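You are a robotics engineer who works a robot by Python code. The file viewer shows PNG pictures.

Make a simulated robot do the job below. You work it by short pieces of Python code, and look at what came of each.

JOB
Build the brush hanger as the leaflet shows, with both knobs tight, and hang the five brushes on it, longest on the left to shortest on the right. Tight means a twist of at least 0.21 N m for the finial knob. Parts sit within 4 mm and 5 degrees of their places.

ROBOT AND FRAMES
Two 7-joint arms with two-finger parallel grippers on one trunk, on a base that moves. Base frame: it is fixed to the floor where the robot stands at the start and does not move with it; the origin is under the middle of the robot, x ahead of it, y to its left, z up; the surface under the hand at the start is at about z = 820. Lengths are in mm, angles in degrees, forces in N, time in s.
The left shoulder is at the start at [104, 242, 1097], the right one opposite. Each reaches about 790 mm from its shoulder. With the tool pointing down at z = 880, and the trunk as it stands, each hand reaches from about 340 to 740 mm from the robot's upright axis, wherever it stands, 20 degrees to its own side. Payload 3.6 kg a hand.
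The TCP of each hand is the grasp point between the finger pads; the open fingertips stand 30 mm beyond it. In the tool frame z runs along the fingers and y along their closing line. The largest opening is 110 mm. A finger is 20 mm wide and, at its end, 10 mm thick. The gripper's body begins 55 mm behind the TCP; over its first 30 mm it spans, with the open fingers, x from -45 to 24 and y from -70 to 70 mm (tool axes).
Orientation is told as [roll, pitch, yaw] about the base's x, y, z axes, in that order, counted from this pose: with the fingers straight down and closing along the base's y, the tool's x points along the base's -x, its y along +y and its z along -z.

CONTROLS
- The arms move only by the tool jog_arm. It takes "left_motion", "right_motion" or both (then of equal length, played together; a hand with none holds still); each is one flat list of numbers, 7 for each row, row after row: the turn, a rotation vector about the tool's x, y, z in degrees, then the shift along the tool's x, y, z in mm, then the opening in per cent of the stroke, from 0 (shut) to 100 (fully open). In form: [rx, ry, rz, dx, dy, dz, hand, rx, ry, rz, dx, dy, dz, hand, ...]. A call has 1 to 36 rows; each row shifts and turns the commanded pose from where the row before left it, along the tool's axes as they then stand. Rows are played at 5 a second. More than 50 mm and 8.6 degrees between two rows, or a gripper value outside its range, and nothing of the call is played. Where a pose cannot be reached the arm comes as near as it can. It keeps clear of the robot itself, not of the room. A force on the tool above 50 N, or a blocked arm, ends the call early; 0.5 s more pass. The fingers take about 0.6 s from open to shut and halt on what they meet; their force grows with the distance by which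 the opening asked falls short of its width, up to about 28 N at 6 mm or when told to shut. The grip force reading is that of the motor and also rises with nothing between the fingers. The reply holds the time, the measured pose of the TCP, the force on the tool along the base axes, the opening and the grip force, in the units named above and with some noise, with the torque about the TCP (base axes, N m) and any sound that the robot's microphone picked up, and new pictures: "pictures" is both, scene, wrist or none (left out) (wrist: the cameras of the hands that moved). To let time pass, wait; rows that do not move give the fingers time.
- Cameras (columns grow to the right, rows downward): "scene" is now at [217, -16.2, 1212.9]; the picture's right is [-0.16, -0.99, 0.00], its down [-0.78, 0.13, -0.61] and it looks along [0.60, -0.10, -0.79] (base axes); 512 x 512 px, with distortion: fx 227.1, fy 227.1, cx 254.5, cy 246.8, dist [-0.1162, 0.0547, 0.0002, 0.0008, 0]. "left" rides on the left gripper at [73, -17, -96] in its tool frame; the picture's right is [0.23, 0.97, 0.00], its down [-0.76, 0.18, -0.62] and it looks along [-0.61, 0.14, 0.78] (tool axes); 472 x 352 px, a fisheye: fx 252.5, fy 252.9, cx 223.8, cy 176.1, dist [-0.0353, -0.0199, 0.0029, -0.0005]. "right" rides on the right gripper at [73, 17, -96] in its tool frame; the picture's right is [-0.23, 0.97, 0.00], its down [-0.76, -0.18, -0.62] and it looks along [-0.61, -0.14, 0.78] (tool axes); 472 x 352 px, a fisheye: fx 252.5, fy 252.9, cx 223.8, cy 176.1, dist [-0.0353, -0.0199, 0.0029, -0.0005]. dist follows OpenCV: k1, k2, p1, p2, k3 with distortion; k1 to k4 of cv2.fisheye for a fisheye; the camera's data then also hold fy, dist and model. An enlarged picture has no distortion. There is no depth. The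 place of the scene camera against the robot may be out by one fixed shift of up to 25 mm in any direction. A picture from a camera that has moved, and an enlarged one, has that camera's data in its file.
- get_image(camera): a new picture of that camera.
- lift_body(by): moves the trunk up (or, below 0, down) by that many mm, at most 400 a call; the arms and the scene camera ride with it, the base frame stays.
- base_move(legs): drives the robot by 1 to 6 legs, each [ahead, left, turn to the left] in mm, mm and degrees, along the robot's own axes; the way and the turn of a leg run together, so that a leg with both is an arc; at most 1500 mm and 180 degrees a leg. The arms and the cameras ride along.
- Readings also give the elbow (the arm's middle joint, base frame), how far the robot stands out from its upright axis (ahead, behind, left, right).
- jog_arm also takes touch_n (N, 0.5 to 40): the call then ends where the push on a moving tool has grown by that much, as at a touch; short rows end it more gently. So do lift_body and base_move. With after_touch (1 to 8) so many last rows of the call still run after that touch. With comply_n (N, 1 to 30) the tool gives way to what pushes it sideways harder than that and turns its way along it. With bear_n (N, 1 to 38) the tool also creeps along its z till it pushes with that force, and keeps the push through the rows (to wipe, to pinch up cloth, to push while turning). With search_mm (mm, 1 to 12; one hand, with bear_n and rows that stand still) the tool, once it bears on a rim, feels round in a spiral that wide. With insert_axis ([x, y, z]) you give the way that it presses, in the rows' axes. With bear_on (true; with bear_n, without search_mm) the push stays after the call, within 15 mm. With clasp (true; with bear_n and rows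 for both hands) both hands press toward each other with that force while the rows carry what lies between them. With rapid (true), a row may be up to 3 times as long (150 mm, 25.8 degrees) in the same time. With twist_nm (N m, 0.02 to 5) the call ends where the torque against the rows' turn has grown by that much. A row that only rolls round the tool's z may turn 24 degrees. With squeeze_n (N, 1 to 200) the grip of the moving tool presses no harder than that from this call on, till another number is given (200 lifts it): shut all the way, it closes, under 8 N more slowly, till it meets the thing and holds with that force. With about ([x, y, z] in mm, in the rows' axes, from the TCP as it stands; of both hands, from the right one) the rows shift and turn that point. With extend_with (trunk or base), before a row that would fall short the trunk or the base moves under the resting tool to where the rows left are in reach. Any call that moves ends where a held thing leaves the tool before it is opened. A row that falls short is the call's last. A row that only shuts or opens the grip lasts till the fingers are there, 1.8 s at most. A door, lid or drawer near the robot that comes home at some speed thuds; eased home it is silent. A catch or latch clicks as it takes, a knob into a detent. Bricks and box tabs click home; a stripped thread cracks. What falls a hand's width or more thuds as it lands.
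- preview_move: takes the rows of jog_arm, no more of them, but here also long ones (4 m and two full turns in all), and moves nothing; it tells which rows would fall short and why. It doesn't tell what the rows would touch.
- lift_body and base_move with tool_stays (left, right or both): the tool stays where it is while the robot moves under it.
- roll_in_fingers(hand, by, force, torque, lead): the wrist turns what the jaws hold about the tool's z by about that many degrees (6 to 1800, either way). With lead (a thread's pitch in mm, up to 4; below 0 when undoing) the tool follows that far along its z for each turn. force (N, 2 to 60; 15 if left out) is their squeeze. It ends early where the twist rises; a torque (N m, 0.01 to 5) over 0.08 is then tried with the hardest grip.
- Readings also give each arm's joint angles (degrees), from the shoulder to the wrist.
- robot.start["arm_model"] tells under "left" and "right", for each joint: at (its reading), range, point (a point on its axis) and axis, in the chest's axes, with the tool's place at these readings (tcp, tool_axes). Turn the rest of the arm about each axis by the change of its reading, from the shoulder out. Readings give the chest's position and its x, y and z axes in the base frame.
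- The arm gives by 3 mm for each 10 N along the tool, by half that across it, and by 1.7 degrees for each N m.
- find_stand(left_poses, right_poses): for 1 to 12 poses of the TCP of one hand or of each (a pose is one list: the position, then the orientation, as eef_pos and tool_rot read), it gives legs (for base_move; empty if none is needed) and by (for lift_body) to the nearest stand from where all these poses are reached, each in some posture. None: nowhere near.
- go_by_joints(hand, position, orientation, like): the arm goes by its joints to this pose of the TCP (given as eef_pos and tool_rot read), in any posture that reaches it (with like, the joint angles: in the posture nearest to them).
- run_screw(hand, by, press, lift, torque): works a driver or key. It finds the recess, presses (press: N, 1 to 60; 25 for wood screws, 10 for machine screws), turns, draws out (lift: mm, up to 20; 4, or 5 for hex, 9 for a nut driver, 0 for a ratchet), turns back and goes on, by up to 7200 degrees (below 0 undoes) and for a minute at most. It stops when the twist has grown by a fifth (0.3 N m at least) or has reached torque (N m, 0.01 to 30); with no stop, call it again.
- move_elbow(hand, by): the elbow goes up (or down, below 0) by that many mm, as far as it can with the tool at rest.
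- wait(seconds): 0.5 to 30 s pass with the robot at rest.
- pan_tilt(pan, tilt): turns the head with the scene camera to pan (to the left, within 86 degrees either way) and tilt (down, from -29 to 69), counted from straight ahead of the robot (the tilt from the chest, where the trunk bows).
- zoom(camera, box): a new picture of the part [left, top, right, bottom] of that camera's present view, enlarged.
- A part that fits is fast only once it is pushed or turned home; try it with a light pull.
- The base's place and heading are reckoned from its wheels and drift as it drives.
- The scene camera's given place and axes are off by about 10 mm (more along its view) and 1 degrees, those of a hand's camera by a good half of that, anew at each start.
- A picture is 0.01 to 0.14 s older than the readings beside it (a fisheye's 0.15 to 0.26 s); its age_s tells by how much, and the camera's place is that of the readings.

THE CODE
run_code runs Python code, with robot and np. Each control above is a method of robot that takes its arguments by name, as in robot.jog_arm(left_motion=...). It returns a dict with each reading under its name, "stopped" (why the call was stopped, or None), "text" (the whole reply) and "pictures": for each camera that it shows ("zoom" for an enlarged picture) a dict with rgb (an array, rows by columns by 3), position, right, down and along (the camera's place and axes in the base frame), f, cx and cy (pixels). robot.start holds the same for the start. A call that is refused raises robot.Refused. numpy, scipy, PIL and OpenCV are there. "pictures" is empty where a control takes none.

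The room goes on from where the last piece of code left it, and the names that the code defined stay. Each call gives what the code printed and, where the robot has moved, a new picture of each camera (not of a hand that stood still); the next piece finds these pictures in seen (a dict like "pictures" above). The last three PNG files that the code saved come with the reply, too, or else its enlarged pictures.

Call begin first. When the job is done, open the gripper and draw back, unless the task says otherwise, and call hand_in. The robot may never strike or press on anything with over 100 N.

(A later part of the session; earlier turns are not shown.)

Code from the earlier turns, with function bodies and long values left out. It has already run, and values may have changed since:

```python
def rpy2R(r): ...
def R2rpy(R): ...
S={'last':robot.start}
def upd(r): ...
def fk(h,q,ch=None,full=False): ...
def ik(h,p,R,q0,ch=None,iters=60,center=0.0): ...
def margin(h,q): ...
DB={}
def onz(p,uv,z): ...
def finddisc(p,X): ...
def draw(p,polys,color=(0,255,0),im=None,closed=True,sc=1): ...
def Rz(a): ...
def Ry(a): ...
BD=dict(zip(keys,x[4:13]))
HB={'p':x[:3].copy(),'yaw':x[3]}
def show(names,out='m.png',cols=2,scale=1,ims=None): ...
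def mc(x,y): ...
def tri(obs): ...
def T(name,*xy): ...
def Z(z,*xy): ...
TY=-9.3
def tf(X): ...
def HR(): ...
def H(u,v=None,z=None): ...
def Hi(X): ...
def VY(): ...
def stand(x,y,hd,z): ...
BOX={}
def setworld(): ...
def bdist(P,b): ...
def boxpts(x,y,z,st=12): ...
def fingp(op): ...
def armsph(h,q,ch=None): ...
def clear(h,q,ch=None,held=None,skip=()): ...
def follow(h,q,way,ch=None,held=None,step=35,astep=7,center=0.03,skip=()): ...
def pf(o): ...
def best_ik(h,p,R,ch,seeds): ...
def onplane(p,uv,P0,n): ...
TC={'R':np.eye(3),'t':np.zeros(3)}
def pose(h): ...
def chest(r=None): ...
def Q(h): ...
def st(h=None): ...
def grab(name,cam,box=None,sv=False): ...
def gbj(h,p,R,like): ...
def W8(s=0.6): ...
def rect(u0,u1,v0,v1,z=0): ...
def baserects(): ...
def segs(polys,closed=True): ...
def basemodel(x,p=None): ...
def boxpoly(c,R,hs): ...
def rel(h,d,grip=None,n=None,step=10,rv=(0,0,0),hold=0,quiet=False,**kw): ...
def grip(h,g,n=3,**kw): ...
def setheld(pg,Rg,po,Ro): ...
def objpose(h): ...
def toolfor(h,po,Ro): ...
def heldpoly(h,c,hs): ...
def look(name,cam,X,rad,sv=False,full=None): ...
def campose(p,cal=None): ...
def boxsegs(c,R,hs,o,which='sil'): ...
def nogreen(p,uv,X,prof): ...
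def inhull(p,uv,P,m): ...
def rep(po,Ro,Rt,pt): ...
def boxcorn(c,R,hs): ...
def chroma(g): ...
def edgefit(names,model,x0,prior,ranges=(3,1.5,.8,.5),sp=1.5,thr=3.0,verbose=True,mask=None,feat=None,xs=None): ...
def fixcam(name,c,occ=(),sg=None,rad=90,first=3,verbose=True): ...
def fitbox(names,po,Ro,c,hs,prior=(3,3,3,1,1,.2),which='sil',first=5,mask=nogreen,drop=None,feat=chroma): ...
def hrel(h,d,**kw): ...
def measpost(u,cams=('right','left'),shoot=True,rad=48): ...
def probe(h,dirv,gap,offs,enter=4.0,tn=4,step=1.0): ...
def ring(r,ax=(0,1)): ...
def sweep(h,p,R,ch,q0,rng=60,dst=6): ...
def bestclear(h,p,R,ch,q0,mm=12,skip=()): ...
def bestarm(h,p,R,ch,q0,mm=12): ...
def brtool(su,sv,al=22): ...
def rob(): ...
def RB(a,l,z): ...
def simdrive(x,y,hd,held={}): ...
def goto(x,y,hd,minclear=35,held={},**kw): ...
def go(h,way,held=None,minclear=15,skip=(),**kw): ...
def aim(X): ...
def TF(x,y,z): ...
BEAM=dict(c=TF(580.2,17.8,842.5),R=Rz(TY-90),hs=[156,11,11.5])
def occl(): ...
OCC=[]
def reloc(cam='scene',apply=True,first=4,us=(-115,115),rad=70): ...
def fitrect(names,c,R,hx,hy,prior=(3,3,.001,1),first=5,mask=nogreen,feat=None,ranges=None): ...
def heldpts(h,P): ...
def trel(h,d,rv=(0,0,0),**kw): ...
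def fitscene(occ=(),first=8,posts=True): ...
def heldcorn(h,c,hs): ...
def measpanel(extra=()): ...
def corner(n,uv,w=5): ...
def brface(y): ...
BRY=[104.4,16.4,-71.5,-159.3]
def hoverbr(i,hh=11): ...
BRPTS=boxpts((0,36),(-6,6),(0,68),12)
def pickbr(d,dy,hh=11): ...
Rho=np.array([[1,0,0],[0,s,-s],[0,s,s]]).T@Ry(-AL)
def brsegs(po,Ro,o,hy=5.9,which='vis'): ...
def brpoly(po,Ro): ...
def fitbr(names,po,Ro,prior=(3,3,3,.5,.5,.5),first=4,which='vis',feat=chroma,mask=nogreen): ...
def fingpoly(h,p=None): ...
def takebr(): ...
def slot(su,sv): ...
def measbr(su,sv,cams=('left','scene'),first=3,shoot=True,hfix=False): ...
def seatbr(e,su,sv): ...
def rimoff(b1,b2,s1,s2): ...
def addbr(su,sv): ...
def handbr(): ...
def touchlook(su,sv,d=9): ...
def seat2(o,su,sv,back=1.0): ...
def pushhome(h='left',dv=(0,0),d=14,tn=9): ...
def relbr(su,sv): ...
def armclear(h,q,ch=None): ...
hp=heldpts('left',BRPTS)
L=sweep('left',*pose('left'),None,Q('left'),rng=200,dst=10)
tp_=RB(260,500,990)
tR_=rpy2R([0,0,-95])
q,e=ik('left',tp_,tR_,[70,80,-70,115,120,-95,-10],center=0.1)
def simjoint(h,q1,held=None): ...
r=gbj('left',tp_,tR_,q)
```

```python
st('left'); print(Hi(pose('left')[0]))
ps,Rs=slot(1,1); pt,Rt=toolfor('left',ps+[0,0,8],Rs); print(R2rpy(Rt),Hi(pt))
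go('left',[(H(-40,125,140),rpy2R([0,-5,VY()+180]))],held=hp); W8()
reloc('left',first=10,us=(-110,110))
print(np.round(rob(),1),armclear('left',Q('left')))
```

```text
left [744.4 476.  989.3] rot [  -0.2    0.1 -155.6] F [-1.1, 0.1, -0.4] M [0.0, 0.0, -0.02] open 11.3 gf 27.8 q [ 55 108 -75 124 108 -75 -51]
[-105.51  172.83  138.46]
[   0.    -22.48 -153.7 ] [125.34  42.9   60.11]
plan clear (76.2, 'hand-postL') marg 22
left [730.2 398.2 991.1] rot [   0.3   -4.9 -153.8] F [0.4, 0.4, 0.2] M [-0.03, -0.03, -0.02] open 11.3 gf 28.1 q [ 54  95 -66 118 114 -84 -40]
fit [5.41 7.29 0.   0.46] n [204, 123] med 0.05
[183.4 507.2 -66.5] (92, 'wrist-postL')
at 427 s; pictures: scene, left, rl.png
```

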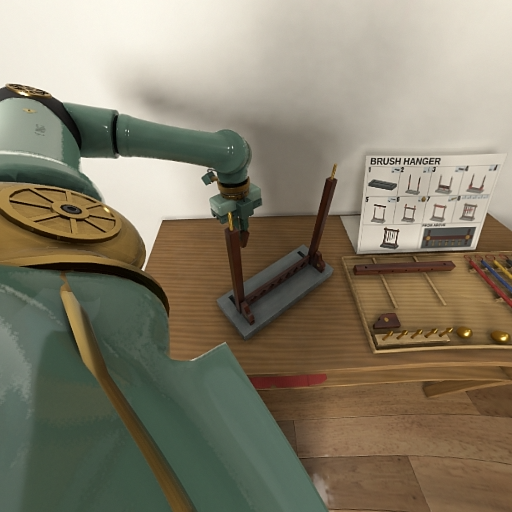

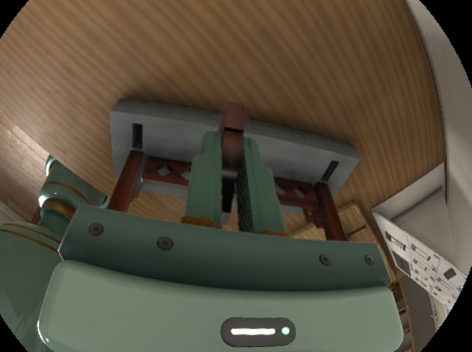

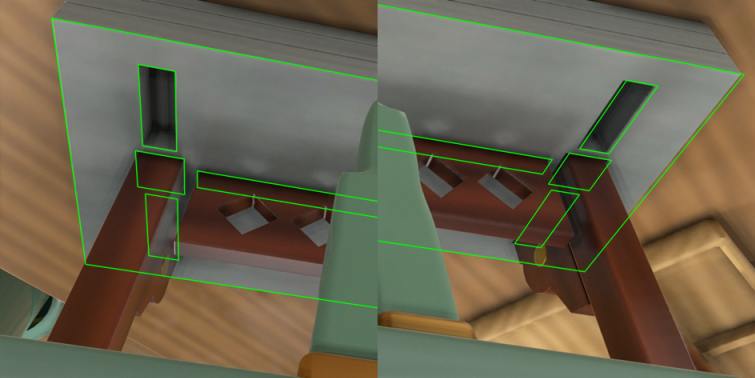

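```python
wl=[(H(20,100,110),Rt),(H(70,85,90),Rt),(H(125,70,75),Rt),(pt+HR()@[0,10,0],Rt)]
pf(follow('left',Q('left'),wl,held=hp,skip=('base',)))
for w in wl:
    go('left',[w],held=hp,skip=('base',),minclear=10,step=20); c=armclear('left',Q('left')); print(c)
    assert c[0]>30
e,er=measbr(1,1,cams=('left',))
```

```text
q [ 54.  84. -67.  99. 129. -80. -58.] marg 32 err 0.0 dq 7 clear 68.1 held-panel
    q [ 56.  73. -66.  88. 127. -84. -56.] marg 36 err 0.0 dq 6 clear 51.2 held-panel
    q [ 60.  61. -66.  73. 125. -89. -57.] marg 38 err 0.0 dq 8 clear 31.2 held-postR
    q [ 59.  59. -66.  74. 123. -86. -56.] marg 41 err 0.0 dq 3 clear 14.1 held-postR
plan clear (68.1, 'held-panel') marg 32
left [735.8 331.8 960.9] rot [  -0.3  -22.6 -153.6] F [0.5, 0.2, -0.4] M [0.01, -0.01, -0.04] open 11.3 gf 27.7 q [ 53  84 -66  98 130 -80 -58]
(103, 'wrist-wall')
plan clear (51.2, 'held-panel') marg 36
left [742.4 278.9 941.5] rot [   0.2  -22.7 -153.4] F [-0.2, 0.2, 0.0] M [0.03, -0.02, -0.05] open 11.3 gf 27.8 q [ 55  73 -65  88 127 -84 -56]
(89, 'wrist-wall')
plan clear (31.2, 'held-postR') marg 38
left [755.1 224.  925.1] rot [  -0.3  -22.3 -153.7] F [0.2, 0.5, 0.7] M [0.02, 0.0, 0.02] open 11.3 gf 28.0 q [ 61  61 -68  73 126 -88 -57]
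(58, 'upper-postL')
plan clear (14.1, 'held-postR') marg 40
left [738.9 215.  910.9] rot [   0.2  -22.7 -153.8] F [0.3, -1.5, 0.2] M [0.01, 0.0, 0.0] open 11.3 gf 28.1 q [ 60  60 -68  74 124 -85 -57]
(52, 'upper-postL')
fit [-2.73 -0.71  0.09  0.07  0.02  0.1 ] n [183] med 0.05
fit [-0.04  0.59  0.34  0.36  0.25 -0.06] n [163] med 0.06
err uvz [ 0.28 12.06  8.72] rot [-0.36  0.29 -0.26] | prior-only [ 1.02 11.87  8.38]
at 432 s; pictures: scene, left, m.png
```

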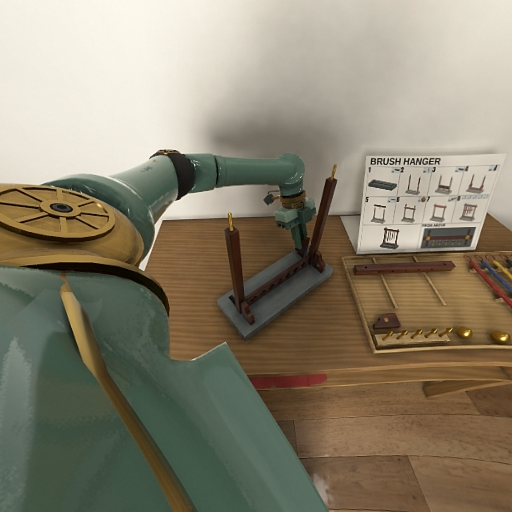

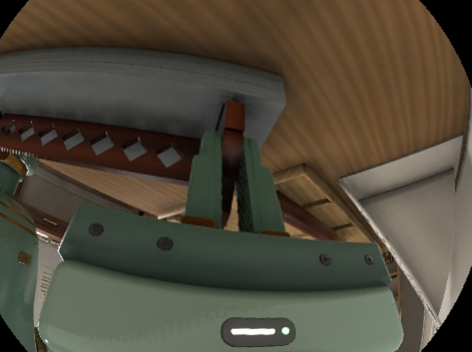

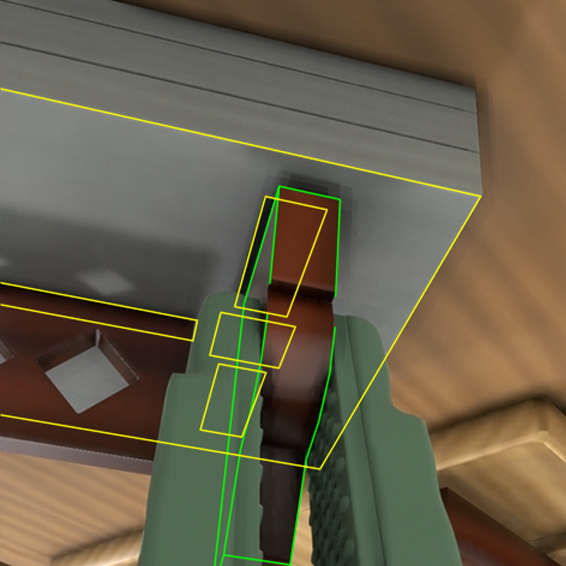

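```python
hrel('left',[-0.3,-11.0,-4],step=4,touch_n=3,hold=1,quiet=True)
touchlook(1,1); print(armclear('left',Q('left')))
```

```text
left [729.3 211.5 904.9] rot [   0.2  -22.7 -153.8] F [-0.3, -0.8, 0.8] M [-0.03, -0.03, 0.03] open 11.3 gf 27.7 q [ 59  59 -68  75 122 -84 -56]
STOPPED: stopped in row 4 (left hand): the force on the tool changed by as much as was asked; the commanded pose now lies on the row's line, as far along as the tool got
went 0.5
[-0.12  0.06  1.22] [-0.02  0.01 -0.01]
(47, 'wrist-postR')
at 435 s; pictures: scene, left, m.png
```

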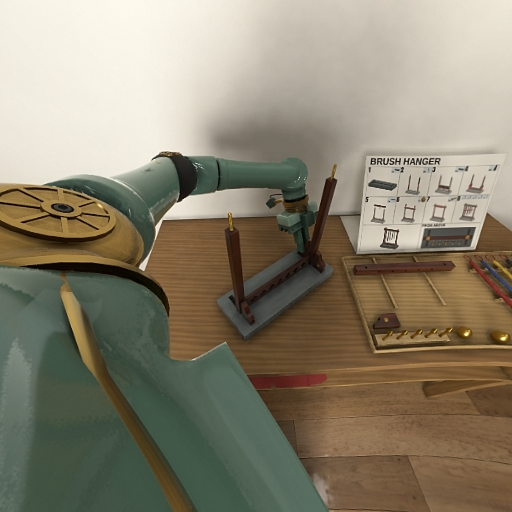

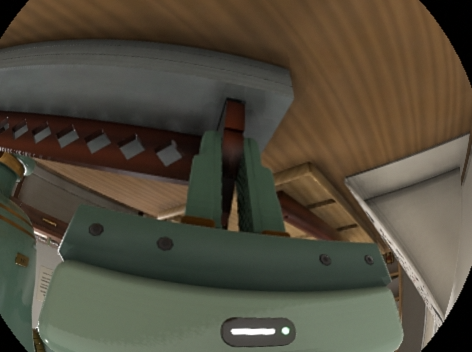

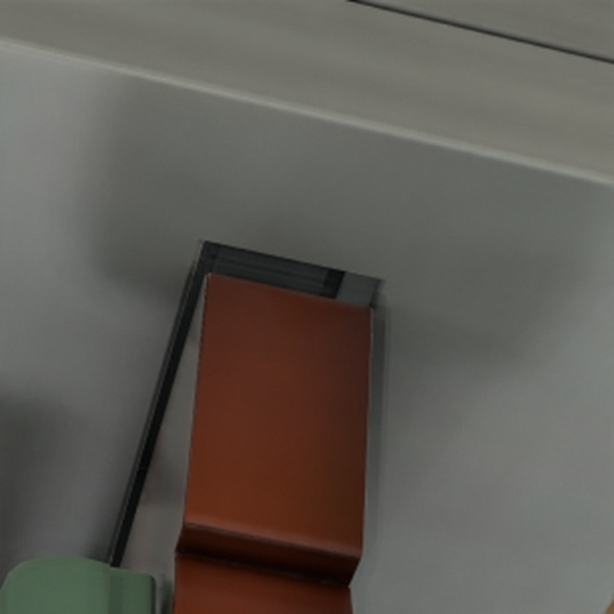

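```python
o=rimoff((208,272),(373,308),(200,239),(387,280)); print(o)
dz=seat2(o,1,1,back=1.1)
if 3.5<dz<11: pushhome()
```

```text
[[118.44  45.04]
 [130.5   45.07]
 [117.24  47.8 ]
 [130.7   47.84]]
[ 0.5  -2.77  0.  ]
left [729.6 213.  893.3] rot [   0.   -22.9 -153.9] F [-4.0, 0.0, 2.4] M [0.04, 0.12, 0.0] open 11.3 gf 28.2 q [ 58  58 -67  72 122 -83 -58]
STOPPED: stopped in row 18 (left hand): the force on the tool changed by as much as was asked; the commanded pose now lies on the row's line, as far along as the tool got
went 13.900000000000091
[-0.89 -3.68  1.95] [-0.13  0.03  0.01]
at 441 s; pictures: scene, left, m.png
```

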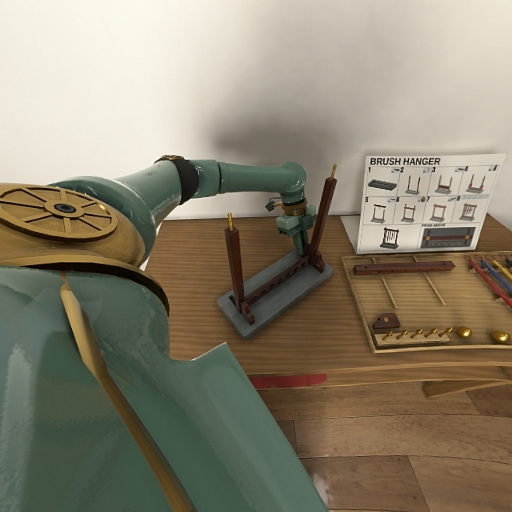

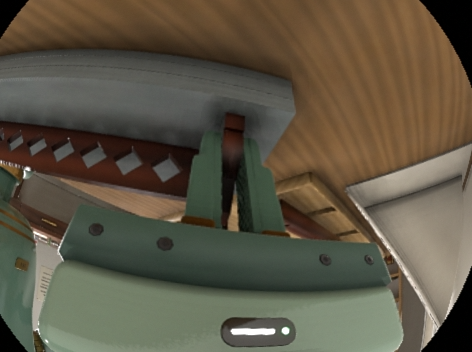

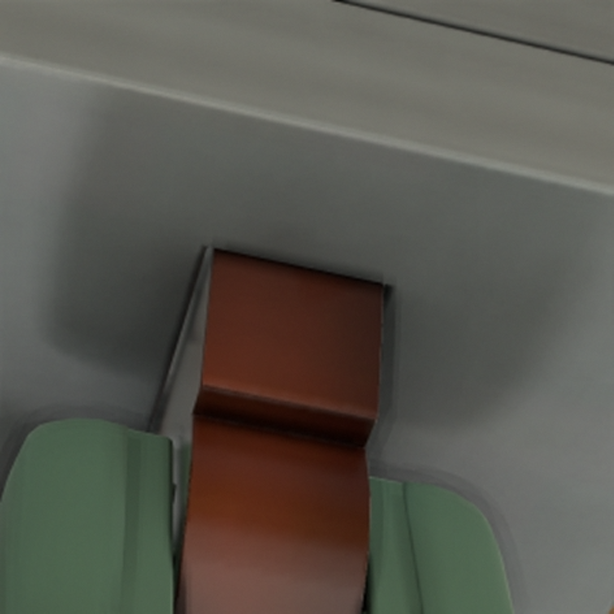

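```python
pushhome(dv=(-0.1,-0.7),d=4,tn=8)
relbr(1,1)
for w in [(H(70,90,110),Rt),(H(0,110,120),Rt),(H(-110,190,140),rpy2R([0,0,-155]))]:
    go('left',[w],skip=('base','br11'),minclear=10,step=25,grip=27); print(armclear('left',Q('left')))
```

```text
left [729.5 213.1 893.3] rot [   0.3  -22.9 -154. ] F [-0.7, 0.0, 1.8] M [0.0, 0.04, 0.01] open 11.3 gf 28.6 q [ 58  58 -67  73 122 -83 -58]
STOPPED: stopped in row 5 (left hand): the force on the tool changed by as much as was asked; the commanded pose now lies on the row's line, as far along as the tool got
went 0.10000000000002274
[-0.65 -0.92  1.74] [-0.03  0.    0.01]
left [748.1 221.1 938.5] rot [   0.3  -22.8 -154. ] F [0.5, -0.7, -0.2] M [-0.04, 0.01, -0.04] open 24.4 gf 0.0 q [ 61  62 -66  75 126 -90 -55]
fit [-1.85  0.46  0.3   0.12 -0.03 -0.18] n [192] med 0.04
plan clear (47.3, 'hand-postR') marg 35
left [749.1 281.9 961.7] rot [   0.1  -22.4 -153.7] F [0.3, 0.1, -0.2] M [-0.01, 0.0, 0.03] open 29.3 gf 0.0 q [ 58  74 -65  88 129 -87 -55]
(86, 'wrist-wall')
plan clear (67.4, 'hand-postR') marg 33
left [731.8 353.7 969.9] rot [   0.1  -22.4 -153.7] F [-0.3, 0.8, 0.3] M [-0.01, -0.02, 0.0] open 29.3 gf 0.0 q [ 51  89 -65 102 130 -78 -60]
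(113, 'wrist-wall')
plan clear (94.3, 'hand-postL') marg 23
left [757.5 489.2 991.8] rot [   0.1   -0.3 -155.2] F [0.1, -0.6, 0.6] M [-0.04, 0.02, 0.0] open 29.3 gf 0.0 q [ 51 111 -74 121 110 -70 -58]
(126, 'wrist-postL')
at 450 s; pictures: scene, left, m.png
```

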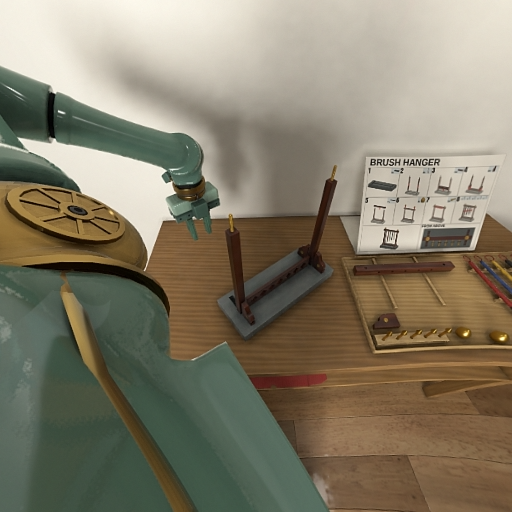

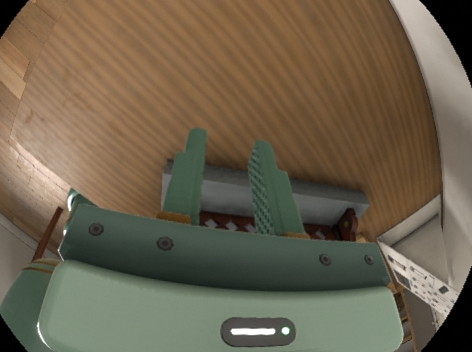

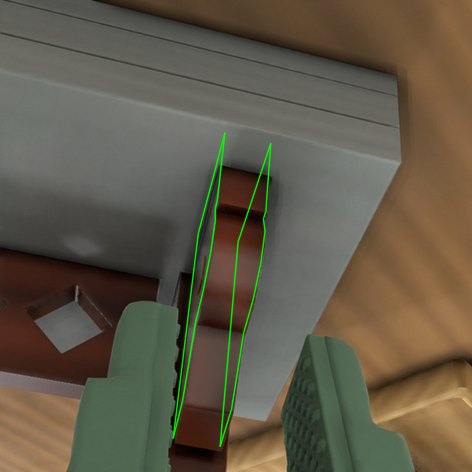

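```python
print(simdrive(150,520,-35),simdrive(70,480,-8))
goto(150,520,-35,minclear=60); goto(70,480,-8,minclear=60)
r=upd(robot.lift_body(by=30))
go('left',[(RB(310,330,1000),rpy2R([0,0,-110]))])
goto(60,170,-8,minclear=50); aim([520,150,850])
```

```text
(126.0, 'left wrist-postL') (126.0, 'left wrist-postL')
drive clear (126.0, 'left wrist-postL')
[146.3 511.1 -34.9] None [177.8, 492.3, 1261.3]
drive clear (150.5, 'right hand-postL')
[ 82.4 460.8  -8. ] None [117.8, 457.1, 1259.9]
plan clear (235.0, 'hand-table') marg 12
left [ 435.6  745.4 1000.9] rot [   0.1    0.1 -110.1] F [-0.2, 0.0, 0.2] M [0.01, -0.01, 0.0] open 29.3 gf 0.1 q [  23   73  -33  132  105 -112  -16]
drive clear (87.2, 'left hand-postL')
[ 55.4 165.6  -8.1] None [90.3, 161.8, 1291.1]
at 460 s; pictures: scene, right, left
```

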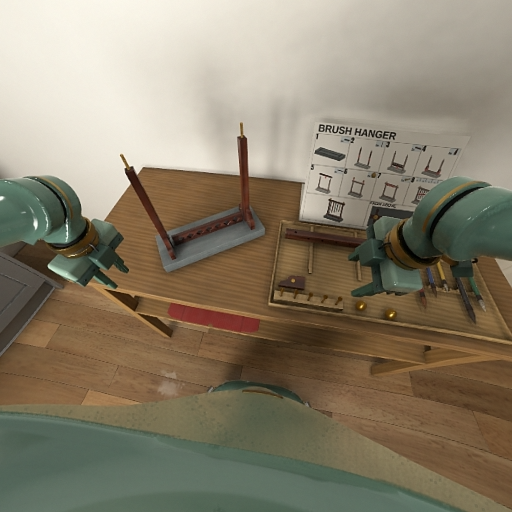

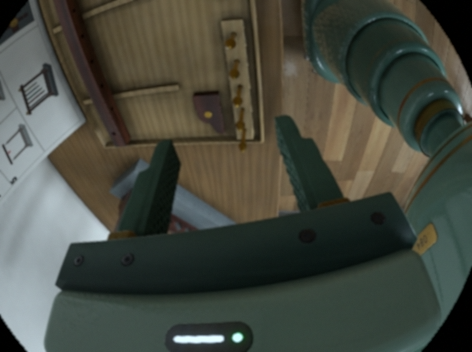

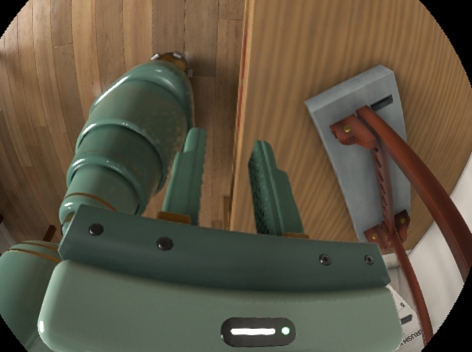

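```python
def occl():
    return [boxcorn(*b) for k,b in BOX.items() if k in ('postL','postR','panel','beam') or k.startswith('br')]+OCC
W8(); reloc('left',first=12,us=(-120,-20),rad=65)
go('right',[(TF(463.1,BRY[0]+9,935),rpy2R([0,0,TY+90]))],grip=38); W8()
X=TF(463.8,135.6,836.6); look('a','right',X,45); d=finddisc(DB['a'],X); e=onz('a',d,836.6)[0]-X; print(tf(e))
TC['t']=TC['t']-e*[1,1,0]
d,dy=hoverbr(0,hh=9)
```

```text
fit [-3.94 -8.17  0.   -0.54] n [214, 207] med 0.14
plan clear (135.0, 'hand-tray') marg 18
right [474.3  35.7 936.3] rot [ 0.2  0.  80.7] F [-0.1, 0.2, 0.5] M [0.02, 0.01, -0.03] open 41.9 gf 0.1 q [ 71  24 -91  96  98 -99  16]
[0.2  0.39 0.  ]
plan clear (100.0, 'hand-tray') marg 45
right [476.5  35.1 900.4] rot [ 0.   0.  80.9] F [-0.1, 0.6, -0.7] M [-0.03, 0.02, 0.0] open 41.9 gf 0.1 q [ 67  22 -91  91  94 -95  12]
fit [-0.44 -0.41  0.   -0.12] n [102] med 0.05
bracket [444.7  103.32 830.7 ] shift [-1.5   0.85  0.  ] yaw -0.24832261990385973
at 465 s; pictures: scene, right, rl.png, m.png
```

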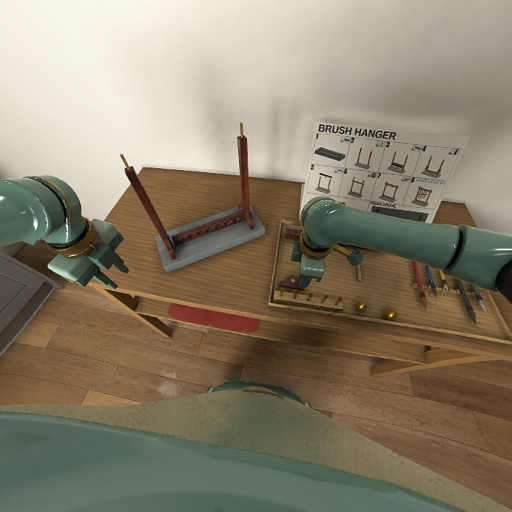

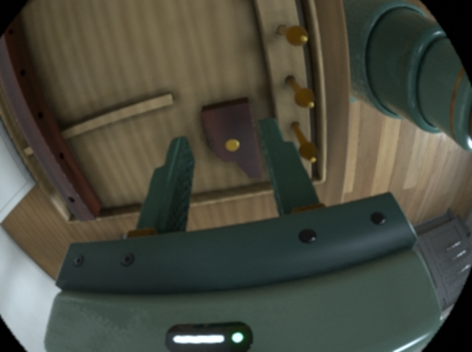

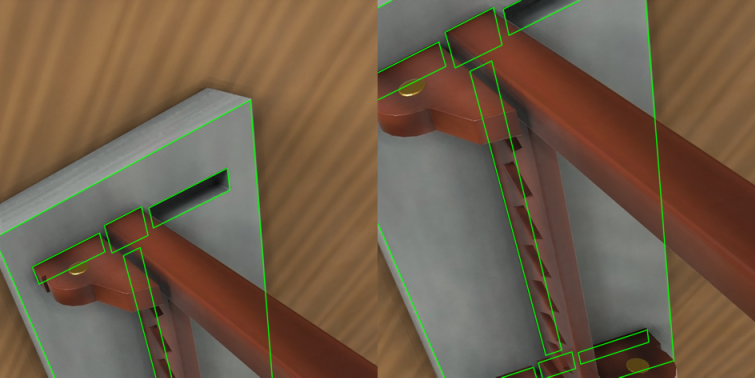

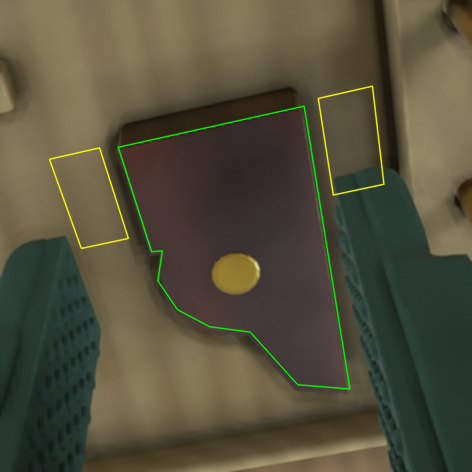

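```python
pickbr(d+TF(0.5,0,0),dy,hh=9)
Rho0=Rho.copy(); Rho=Rz(-8)@Rho0; pho=RB(362,20,1010); print(pho)
handbr()
```

```text
right [475.1  36.6 854.9] rot [ 0.   0.  80.3] F [-0.5, -0.3, 0.9] M [0.0, -0.02, -0.05] open 41.8 gf 0.0 q [ 62  20 -92  85  88 -90   7]
right [475.2  36.6 854.9] rot [ 0.1 -0.  80.3] F [-0.4, -0.7, 1.3] M [0.0, -0.01, -0.04] open 35.0 gf 27.8 q [ 62  20 -92  85  88 -90   7]
[ 421.84  140.71 1010.  ]
plan clear (134.6, 'hand-tray') marg 28
right [ 435.6  133.1 1039.5] rot [-20.8 -41.1 112.1] F [0.8, -0.4, -1.4] M [-0.01, -0.02, 0.01] open 35.0 gf 27.9 q [ 58  33 -71 116  93 -66 -22]
plan clear (41.4, 'hand-postL') marg 8
left [ 442.3  215.8 1086.6] rot [ 44.7   0.1 172. ] F [0.0, -0.5, -0.9] M [0.0, 0.0, 0.04] open 29.3 gf 0.1 q [  34   35  -28  124  114 -105  -88]
at 477 s; pictures: scene, right, left, m.png
```

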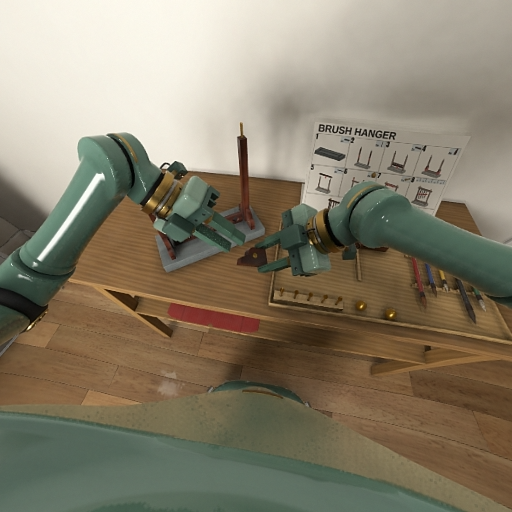

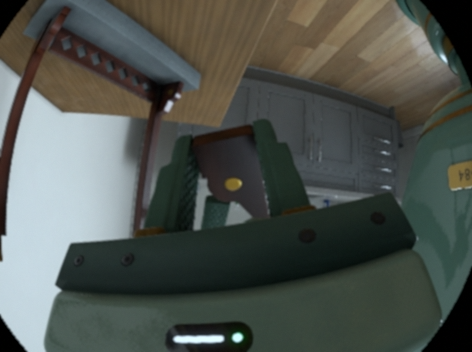

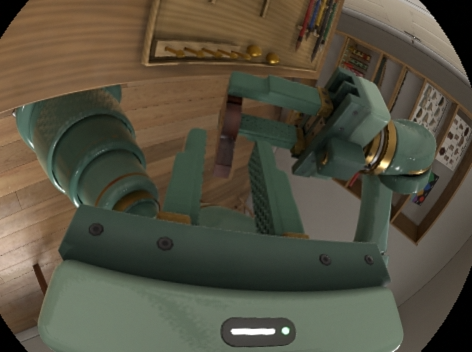

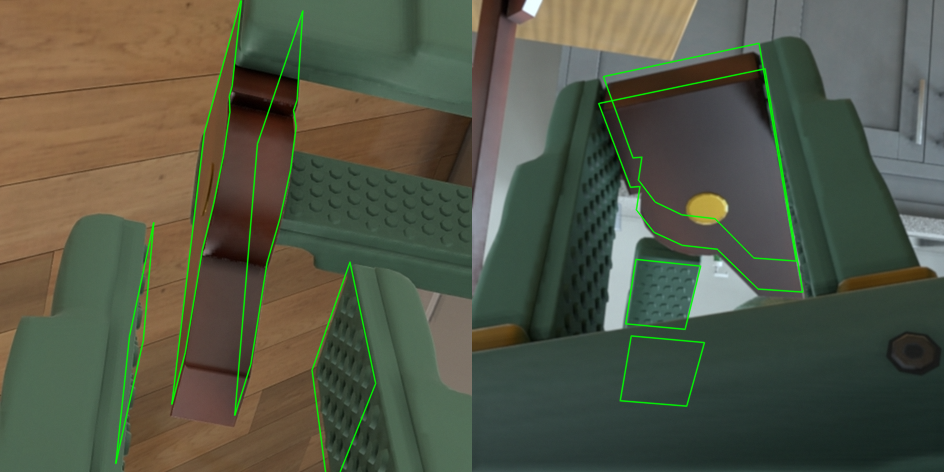

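```python
takebr(); hp=heldpts('left',BRPTS)
go('right',[(RB(340,-220,1030),rpy2R([-10,-10,70]))])
go('left',[(RB(330,150,1020),rpy2R([20,0,-150])),(RB(300,380,1000),rpy2R([0,0,-120]))],held=hp,minclear=50)
goto(150,400,-15,held={'left':hp},minclear=50)
ps,Rs=slot(-1,1); pt,Rt=toolfor('left',ps+[0,0,8],Rs)
wl=[(H(-290,110,130),rpy2R([0,0,-150])),(H(-170,100,110),Rt),(H(-125,75,75),Rt),(pt+HR()@[0,10,0],Rt)]
print(Hi(pose('left')[0])); pf(follow('left',Q('left'),wl,held=hp,skip=('base',)))
```

```text
fit [-0.78  2.16  0.79  0.11 -0.26  0.17] n [256] med 0.09
in tool [-8.99  1.48 62.63] yoff 1.4527013925718129 [-0.02  0.32 -0.16]
left [ 439.   183.2 1055.9] rot [ 44.9   0.3 171.9] F [-0.8, -0.2, 1.2] M [-0.09, -0.01, -0.03] open 11.1 gf 27.7 q [  31   30  -32  122  106 -104  -90]
held [-8.99  0.   62.63]
plan clear (211.1, 'hand-tray') marg 5
right [ 370.3  -94.9 1031. ] rot [-10.  -10.1  70. ] F [-0.3, 0.6, -0.2] M [0.04, -0.01, -0.03] open 61.1 gf 0.2 q [ 68  65 -79 139  92 -94  26]
plan clear (93.0, 'hand-postL') marg 4
left [ 406.2  506.4 1000.8] rot [  -0.1    0.1 -119.8] F [0.8, -0.5, 0.4] M [0.03, -0.01, 0.01] open 11.0 gf 28.5 q [  9  87 -25 131 102 -92 -41]
drive clear (109.4, 'left hand-postL')
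[166.4 393.  -15. ] None [194.3, 384.4, 1291.9]
[-376.79   92.32  149.26]
    q [  28.   59.  -34.  119.  105. -122.  -51.] marg 16 err 0.0 dq 13 clear 98.2 held-table
    q [  47.   37.  -46.   87.  123. -130.  -55.] marg 31 err 0.0 dq 9 clear 66.0 held-postL
    q [  47.   28.  -47.   80.  113. -125.  -58.] marg 37 err 0.0 dq 5 clear 33.9 held-postL
    q [  44.   28.  -48.   83.  111. -123.  -57.] marg 41 err 0.0 dq 3 clear 14.1 held-postL
at 492 s; pictures: scene, right, left, 905_zoom.png
```

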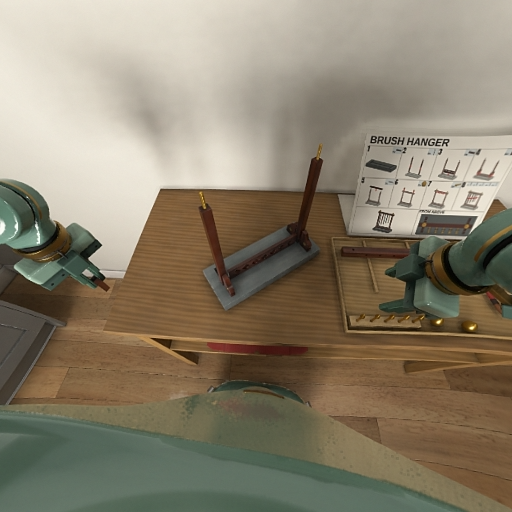

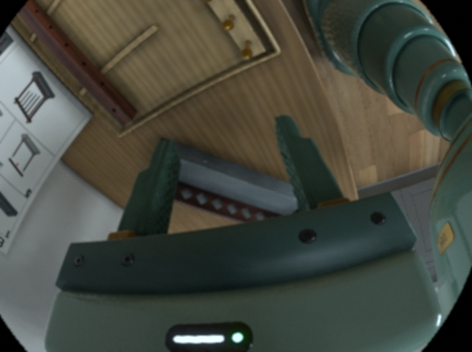

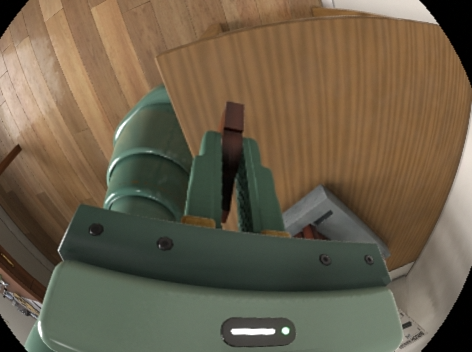

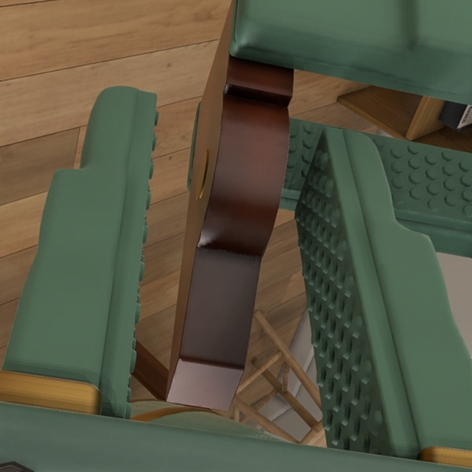

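```python
for w in wl[:2]:
    go('left',[w],held=hp,skip=('base',),minclear=30,step=25); c=armclear('left',Q('left')); print(c); assert c[0]>40
W8(); reloc('left',first=10,us=(-120,0),rad=65)
ps,Rs=slot(-1,1); pt,Rt=toolfor('left',ps+[0,0,8],Rs)
for w in [(H(-125,75,75),Rt),(pt+HR()@[0,10,0],Rt)]:
    go('left',[w],held=hp,skip=('base',),minclear=10,step=20); c=armclear('left',Q('left')); print(c); assert c[0]>30
e,er=measbr(-1,1,cams=('left',))
```

```text
plan clear (98.2, 'held-table') marg 16
left [604.7 612.4 981.1] rot [   0.     0.1 -150.1] F [0.6, 0.9, 0.3] M [-0.02, 0.02, 0.01] open 11.0 gf 28.2 q [  29   60  -34  120  105 -121  -51]
(128, 'wrist-postL')
plan clear (66.0, 'held-postL') marg 31
left [653.  502.9 961.4] rot [  -0.1  -22.3 -153.6] F [-0.2, -1.3, 0.3] M [-0.04, 0.01, -0.01] open 11.0 gf 28.6 q [  47   37  -45   87  123 -131  -55]
(111, 'wrist-postL')
fit [ 0.56 -0.1  -0.    0.17] n [100, 73] med 0.06
plan clear (33.9, 'held-postL') marg 35
left [648.3 450.5 925.5] rot [  -0.1  -22.3 -153.8] F [-1.0, 0.2, -0.5] M [-0.03, -0.02, 0.0] open 11.0 gf 27.8 q [  46   27  -45   80  113 -128  -56]
(79, 'wrist-postL')
plan clear (14.1, 'held-postL') marg 38
left [629.9 441.8 914.2] rot [   0.2  -22.5 -153.5] F [-0.3, -0.8, 0.4] M [0.0, -0.02, -0.01] open 11.0 gf 28.1 q [  43   27  -45   84  111 -126  -56]
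(60, 'wrist-postL')
fit [-0.44  0.47  0.1   0.09  0.07 -0.31] n [201] med 0.03
fit [-0.    0.64  0.79  0.3   0.2   0.03] n [142] med 0.05
err uvz [-0.41  9.74  9.65] rot [-0.18  0.07  0.5 ] | prior-only [0.32 9.48 8.86]
at 499 s; pictures: scene, left, rl.png, m.png
```

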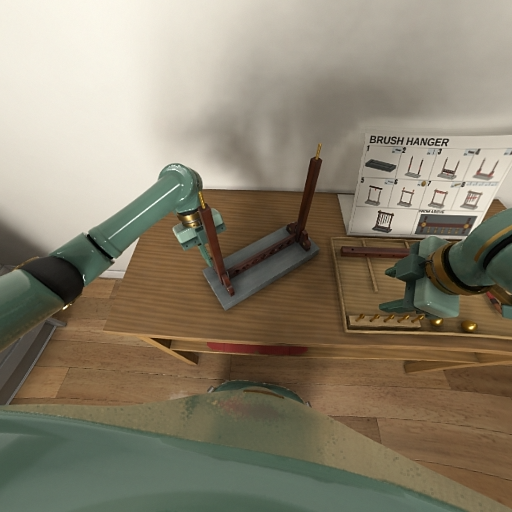

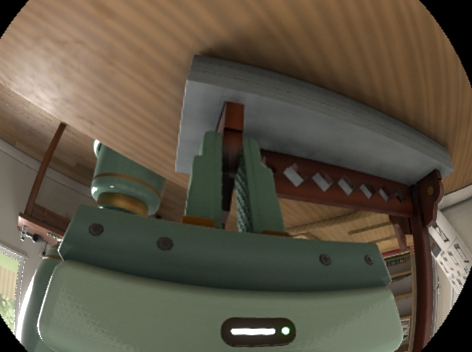

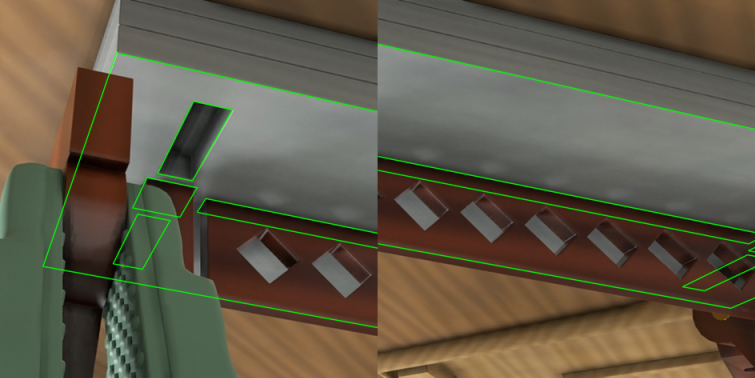

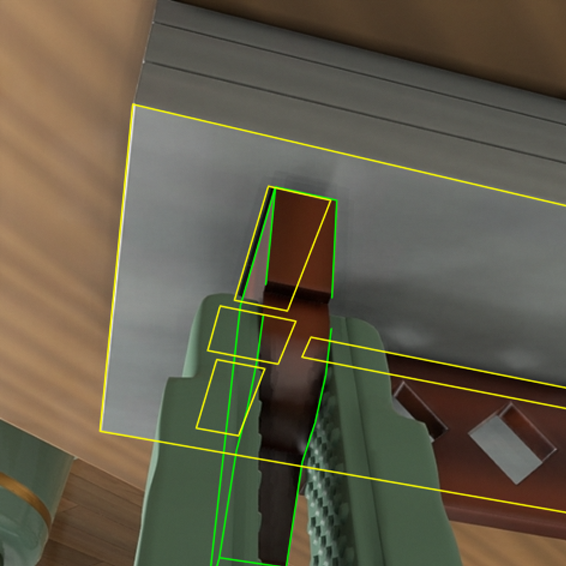

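```python
hrel('left',[0.2,-7.8,-4],rv=(0,0,-.3),step=4,touch_n=3,hold=1,quiet=True)
touchlook(-1,1,d=10)
```

```text
left [623.6 437.5 907.5] rot [   0.1  -22.5 -153.6] F [-0.5, -0.7, -0.3] M [-0.04, 0.01, 0.01] open 11.0 gf 28.0 q [  42   27  -45   84  109 -125  -56]
STOPPED: stopped in row 5 (left hand): the force on the tool changed by as much as was asked; the commanded pose now lies on the row's line, as far along as the tool got
went 3.3999999999999773
[0.27 0.12 0.11] [-0.02 -0.01  0.  ]
at 502 s; pictures: scene, left, m.png
```

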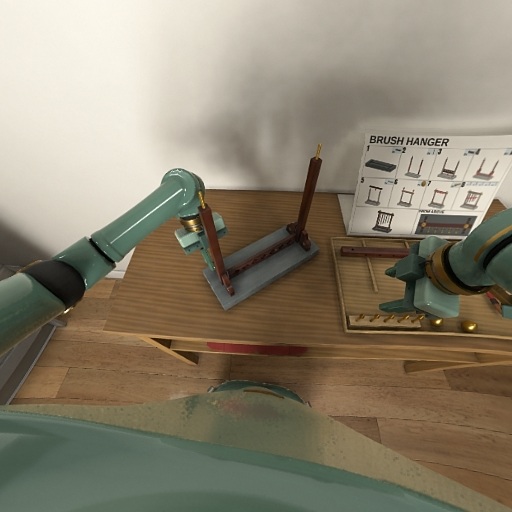

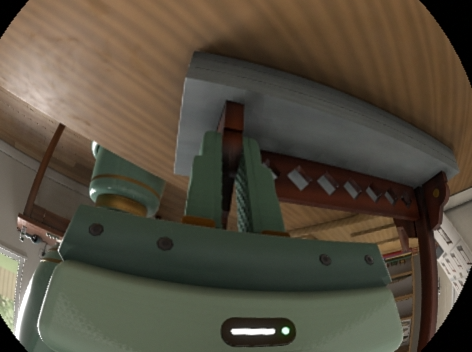

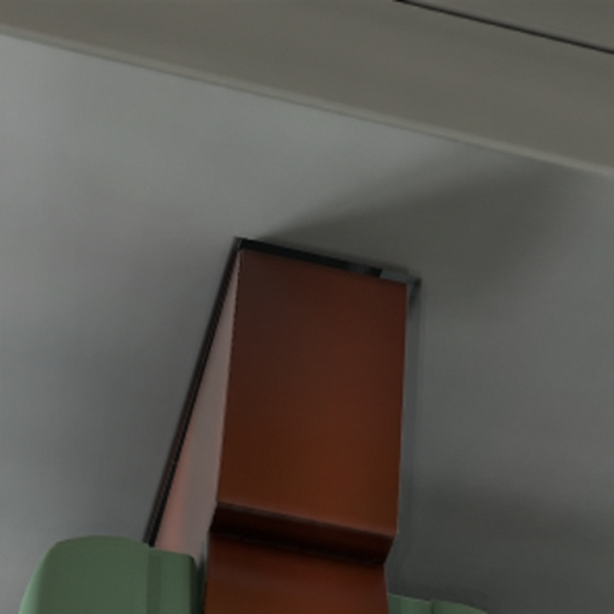

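```python
pushhome(dv=(0.05,0.05),d=16,tn=8); look('a','left',H(-BD['a'],45,3),20); show(['a'])
```

```text
left [623.6 436.9 894.1] rot [   0.1  -22.5 -153.7] F [-1.2, 1.3, 1.9] M [0.03, 0.02, -0.05] open 11.0 gf 27.4 q [  41   26  -45   82  107 -123  -58]
STOPPED: stopped in row 17 (left hand): the force on the tool changed by as much as was asked; the commanded pose now lies on the row's line, as far along as the tool got
went 13.299999999999955
[-1.23 -0.83  1.83] [-0.02  0.02 -0.02]
at 507 s; pictures: scene, left, m.png
```

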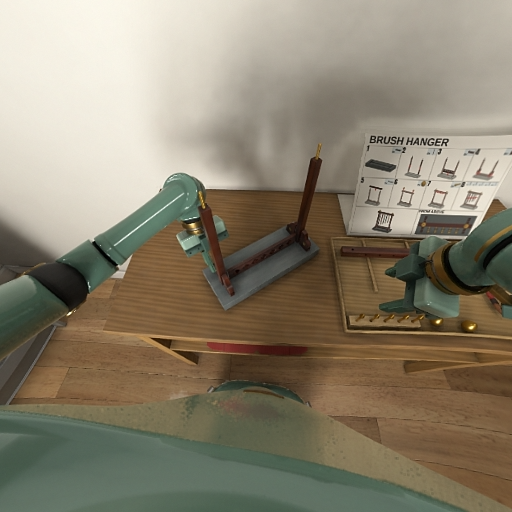

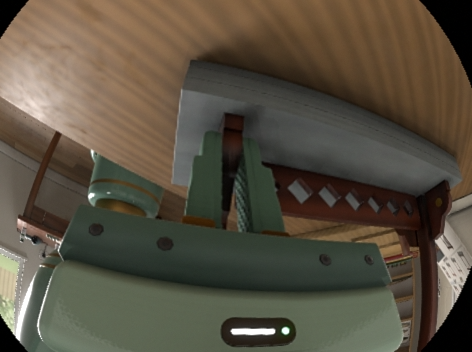

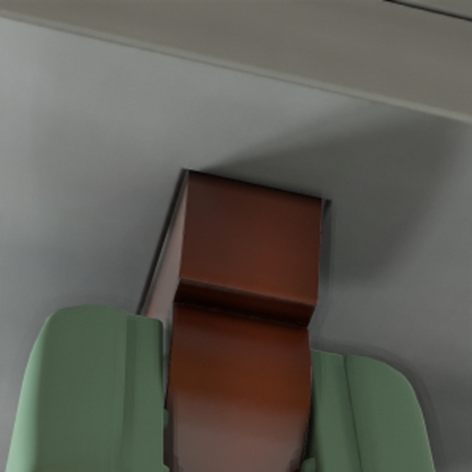

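```python
relbr(-1,1)
for w in [(H(-180,105,120),Rt),(H(-310,110,140),rpy2R([0,0,-140])),(RB(300,400,1010),rpy2R([0,0,-70]))]:
    go('left',[w],skip=('base','br-11'),minclear=10,step=25,grip=60); print(armclear('left',Q('left')))
Rg=rpy2R([0,0,TY+90]); Rp_=rpy2R([0,0,HB['yaw']+180])
for sd in [(150,280,15,1300),(150,280,15,1350),(150,300,10,1350),(150,330,15,1350),(150,280,25,1350)]:
    ch=stand(*sd); print(sd,bestarm('right',TF(618,18,862),Rg,ch,[60,50,-75,90,100,-90,0]),bestarm('right',H(0,0,350),Rp_,ch,[80,30,-75,90,130,-110,0]))
```

```text
left [640.  448.1 940.5] rot [   0.1  -22.5 -153.7] F [0.4, 1.1, -0.8] M [0.0, 0.0, -0.01] open 24.0 gf 0.0 q [  47   29  -46   84  116 -128  -53]
fit [ 0.22  0.97 -0.18  0.14  0.1  -0.28] n [201] med 0.05
plan clear (49.1, 'hand-postL') marg 34
left [649.4 510.7 972.1] rot [   0.   -22.5 -153.7] F [1.2, -0.6, -1.0] M [0.03, 0.0, 0.0] open 66.0 gf 0.0 q [  48   40  -46   89  125 -130  -54]
(115, 'wrist-postL')
plan clear (73.9, 'hand-postL') marg 22
left [598.  632.6 990.1] rot [   0.4    0.3 -139.9] F [1.2, 0.2, -0.3] M [0.0, -0.01, 0.03] open 66.0 gf 0.0 q [  26   65  -32  122  105 -116  -43]
(148, 'wrist-postL')
plan clear (134.1, 'hand-postL') marg 16
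left [ 560.8  701.  1011.6] rot [ -0.1   0.3 -69.8] F [-0.5, 0.7, -0.1] M [-0.03, 0.02, 0.0] open 66.0 gf 0.0 q [ 16  91 -32 128 104 -88  11]
(218, 'wrist-postL')
(150, 280, 15, 1300) ((127, 'wrist-leaf'), 53, [37, 72, -68, 91, 92, -70, -26]) ((188, 'fore-postR'), 24, [105, 25, -92, 89, 140, -115, 1])
(150, 280, 15, 1350) ((127, 'wrist-leaf'), 65, [33, 64, -68, 79, 89, -66, -31]) ((184, 'fore-postR'), 33, [91, 24, -84, 87, 131, -118, 2])
(150, 300, 10, 1350) ((127, 'wrist-leaf'), 70, [36, 58, -66, 72, 90, -71, -37]) ((186, 'fore-postR'), 34, [91, 20, -84, 84, 130, -119, -2])
(150, 330, 15, 1350) ((127, 'wrist-leaf'), 70, [31, 66, -66, 74, 94, -63, -42]) ((193, 'fore-postR'), 32, [96, 33, -91, 94, 132, -112, -4])
(150, 280, 25, 1350) ((127, 'wrist-leaf'), 57, [24, 77, -71, 87, 90, -51, -29]) ((190, 'fore-postR'), 32, [97, 39, -92, 99, 132, -112, 5])
at 515 s; pictures: scene, left, m.png
```

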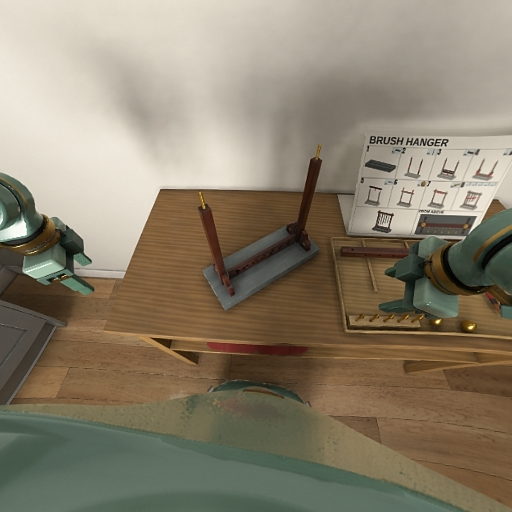

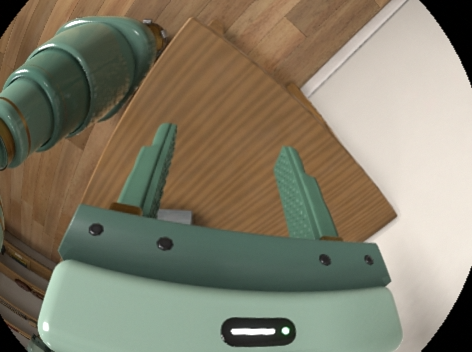

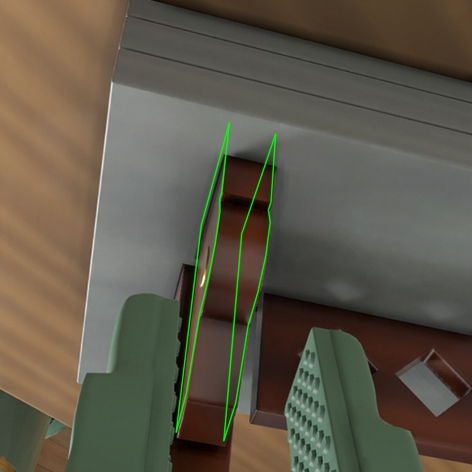

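```python
r=upd(robot.lift_body(by=55)); print(r['chest position'])
go('right',[(RB(340,-300,1060),rpy2R([0,0,55]))])
goto(150,300,12,minclear=50); aim([600,150,950])
go('right',[(TF(600,18,960),Rg)],grip=31); W8()
look('a','right',TF(618,143,854),35); look('b','right',TF(618,-40,854),70); look('c','scene',TF(618,60,845),130)
BEAM['c']=TF(620,17.8,842.5); mp=boxpoly(**BEAM)[1:2]
show(list('abc'),cols=3,ims=[draw(n,mp) for n in 'abc'])
```

```text
[184.5, 385.4, 1347.2]
plan clear (216.3, 'hand-postR') marg 10
right [ 417.2   17.4 1060.7] rot [ 0.1 -0.3 55. ] F [0.2, 1.1, -0.2] M [-0.02, -0.03, 0.0] open 61.1 gf 0.1 q [  64   69  -77  126  106 -102   18]
drive clear (94.5, 'right hand-postR')
[172.5 298.4  12.1] None [190.3, 297.9, 1346.9]
plan clear (102.2, 'hand-postR') marg 20
right [594.4 -79.1 959.3] rot [-0.  -0.1 80.8] F [0.7, -0.5, -0.3] M [0.0, 0.05, -0.02] open 33.8 gf 0.1 q [ 48  80 -77 104  94 -72 -22]
at 524 s; pictures: scene, right, left, m.png
```

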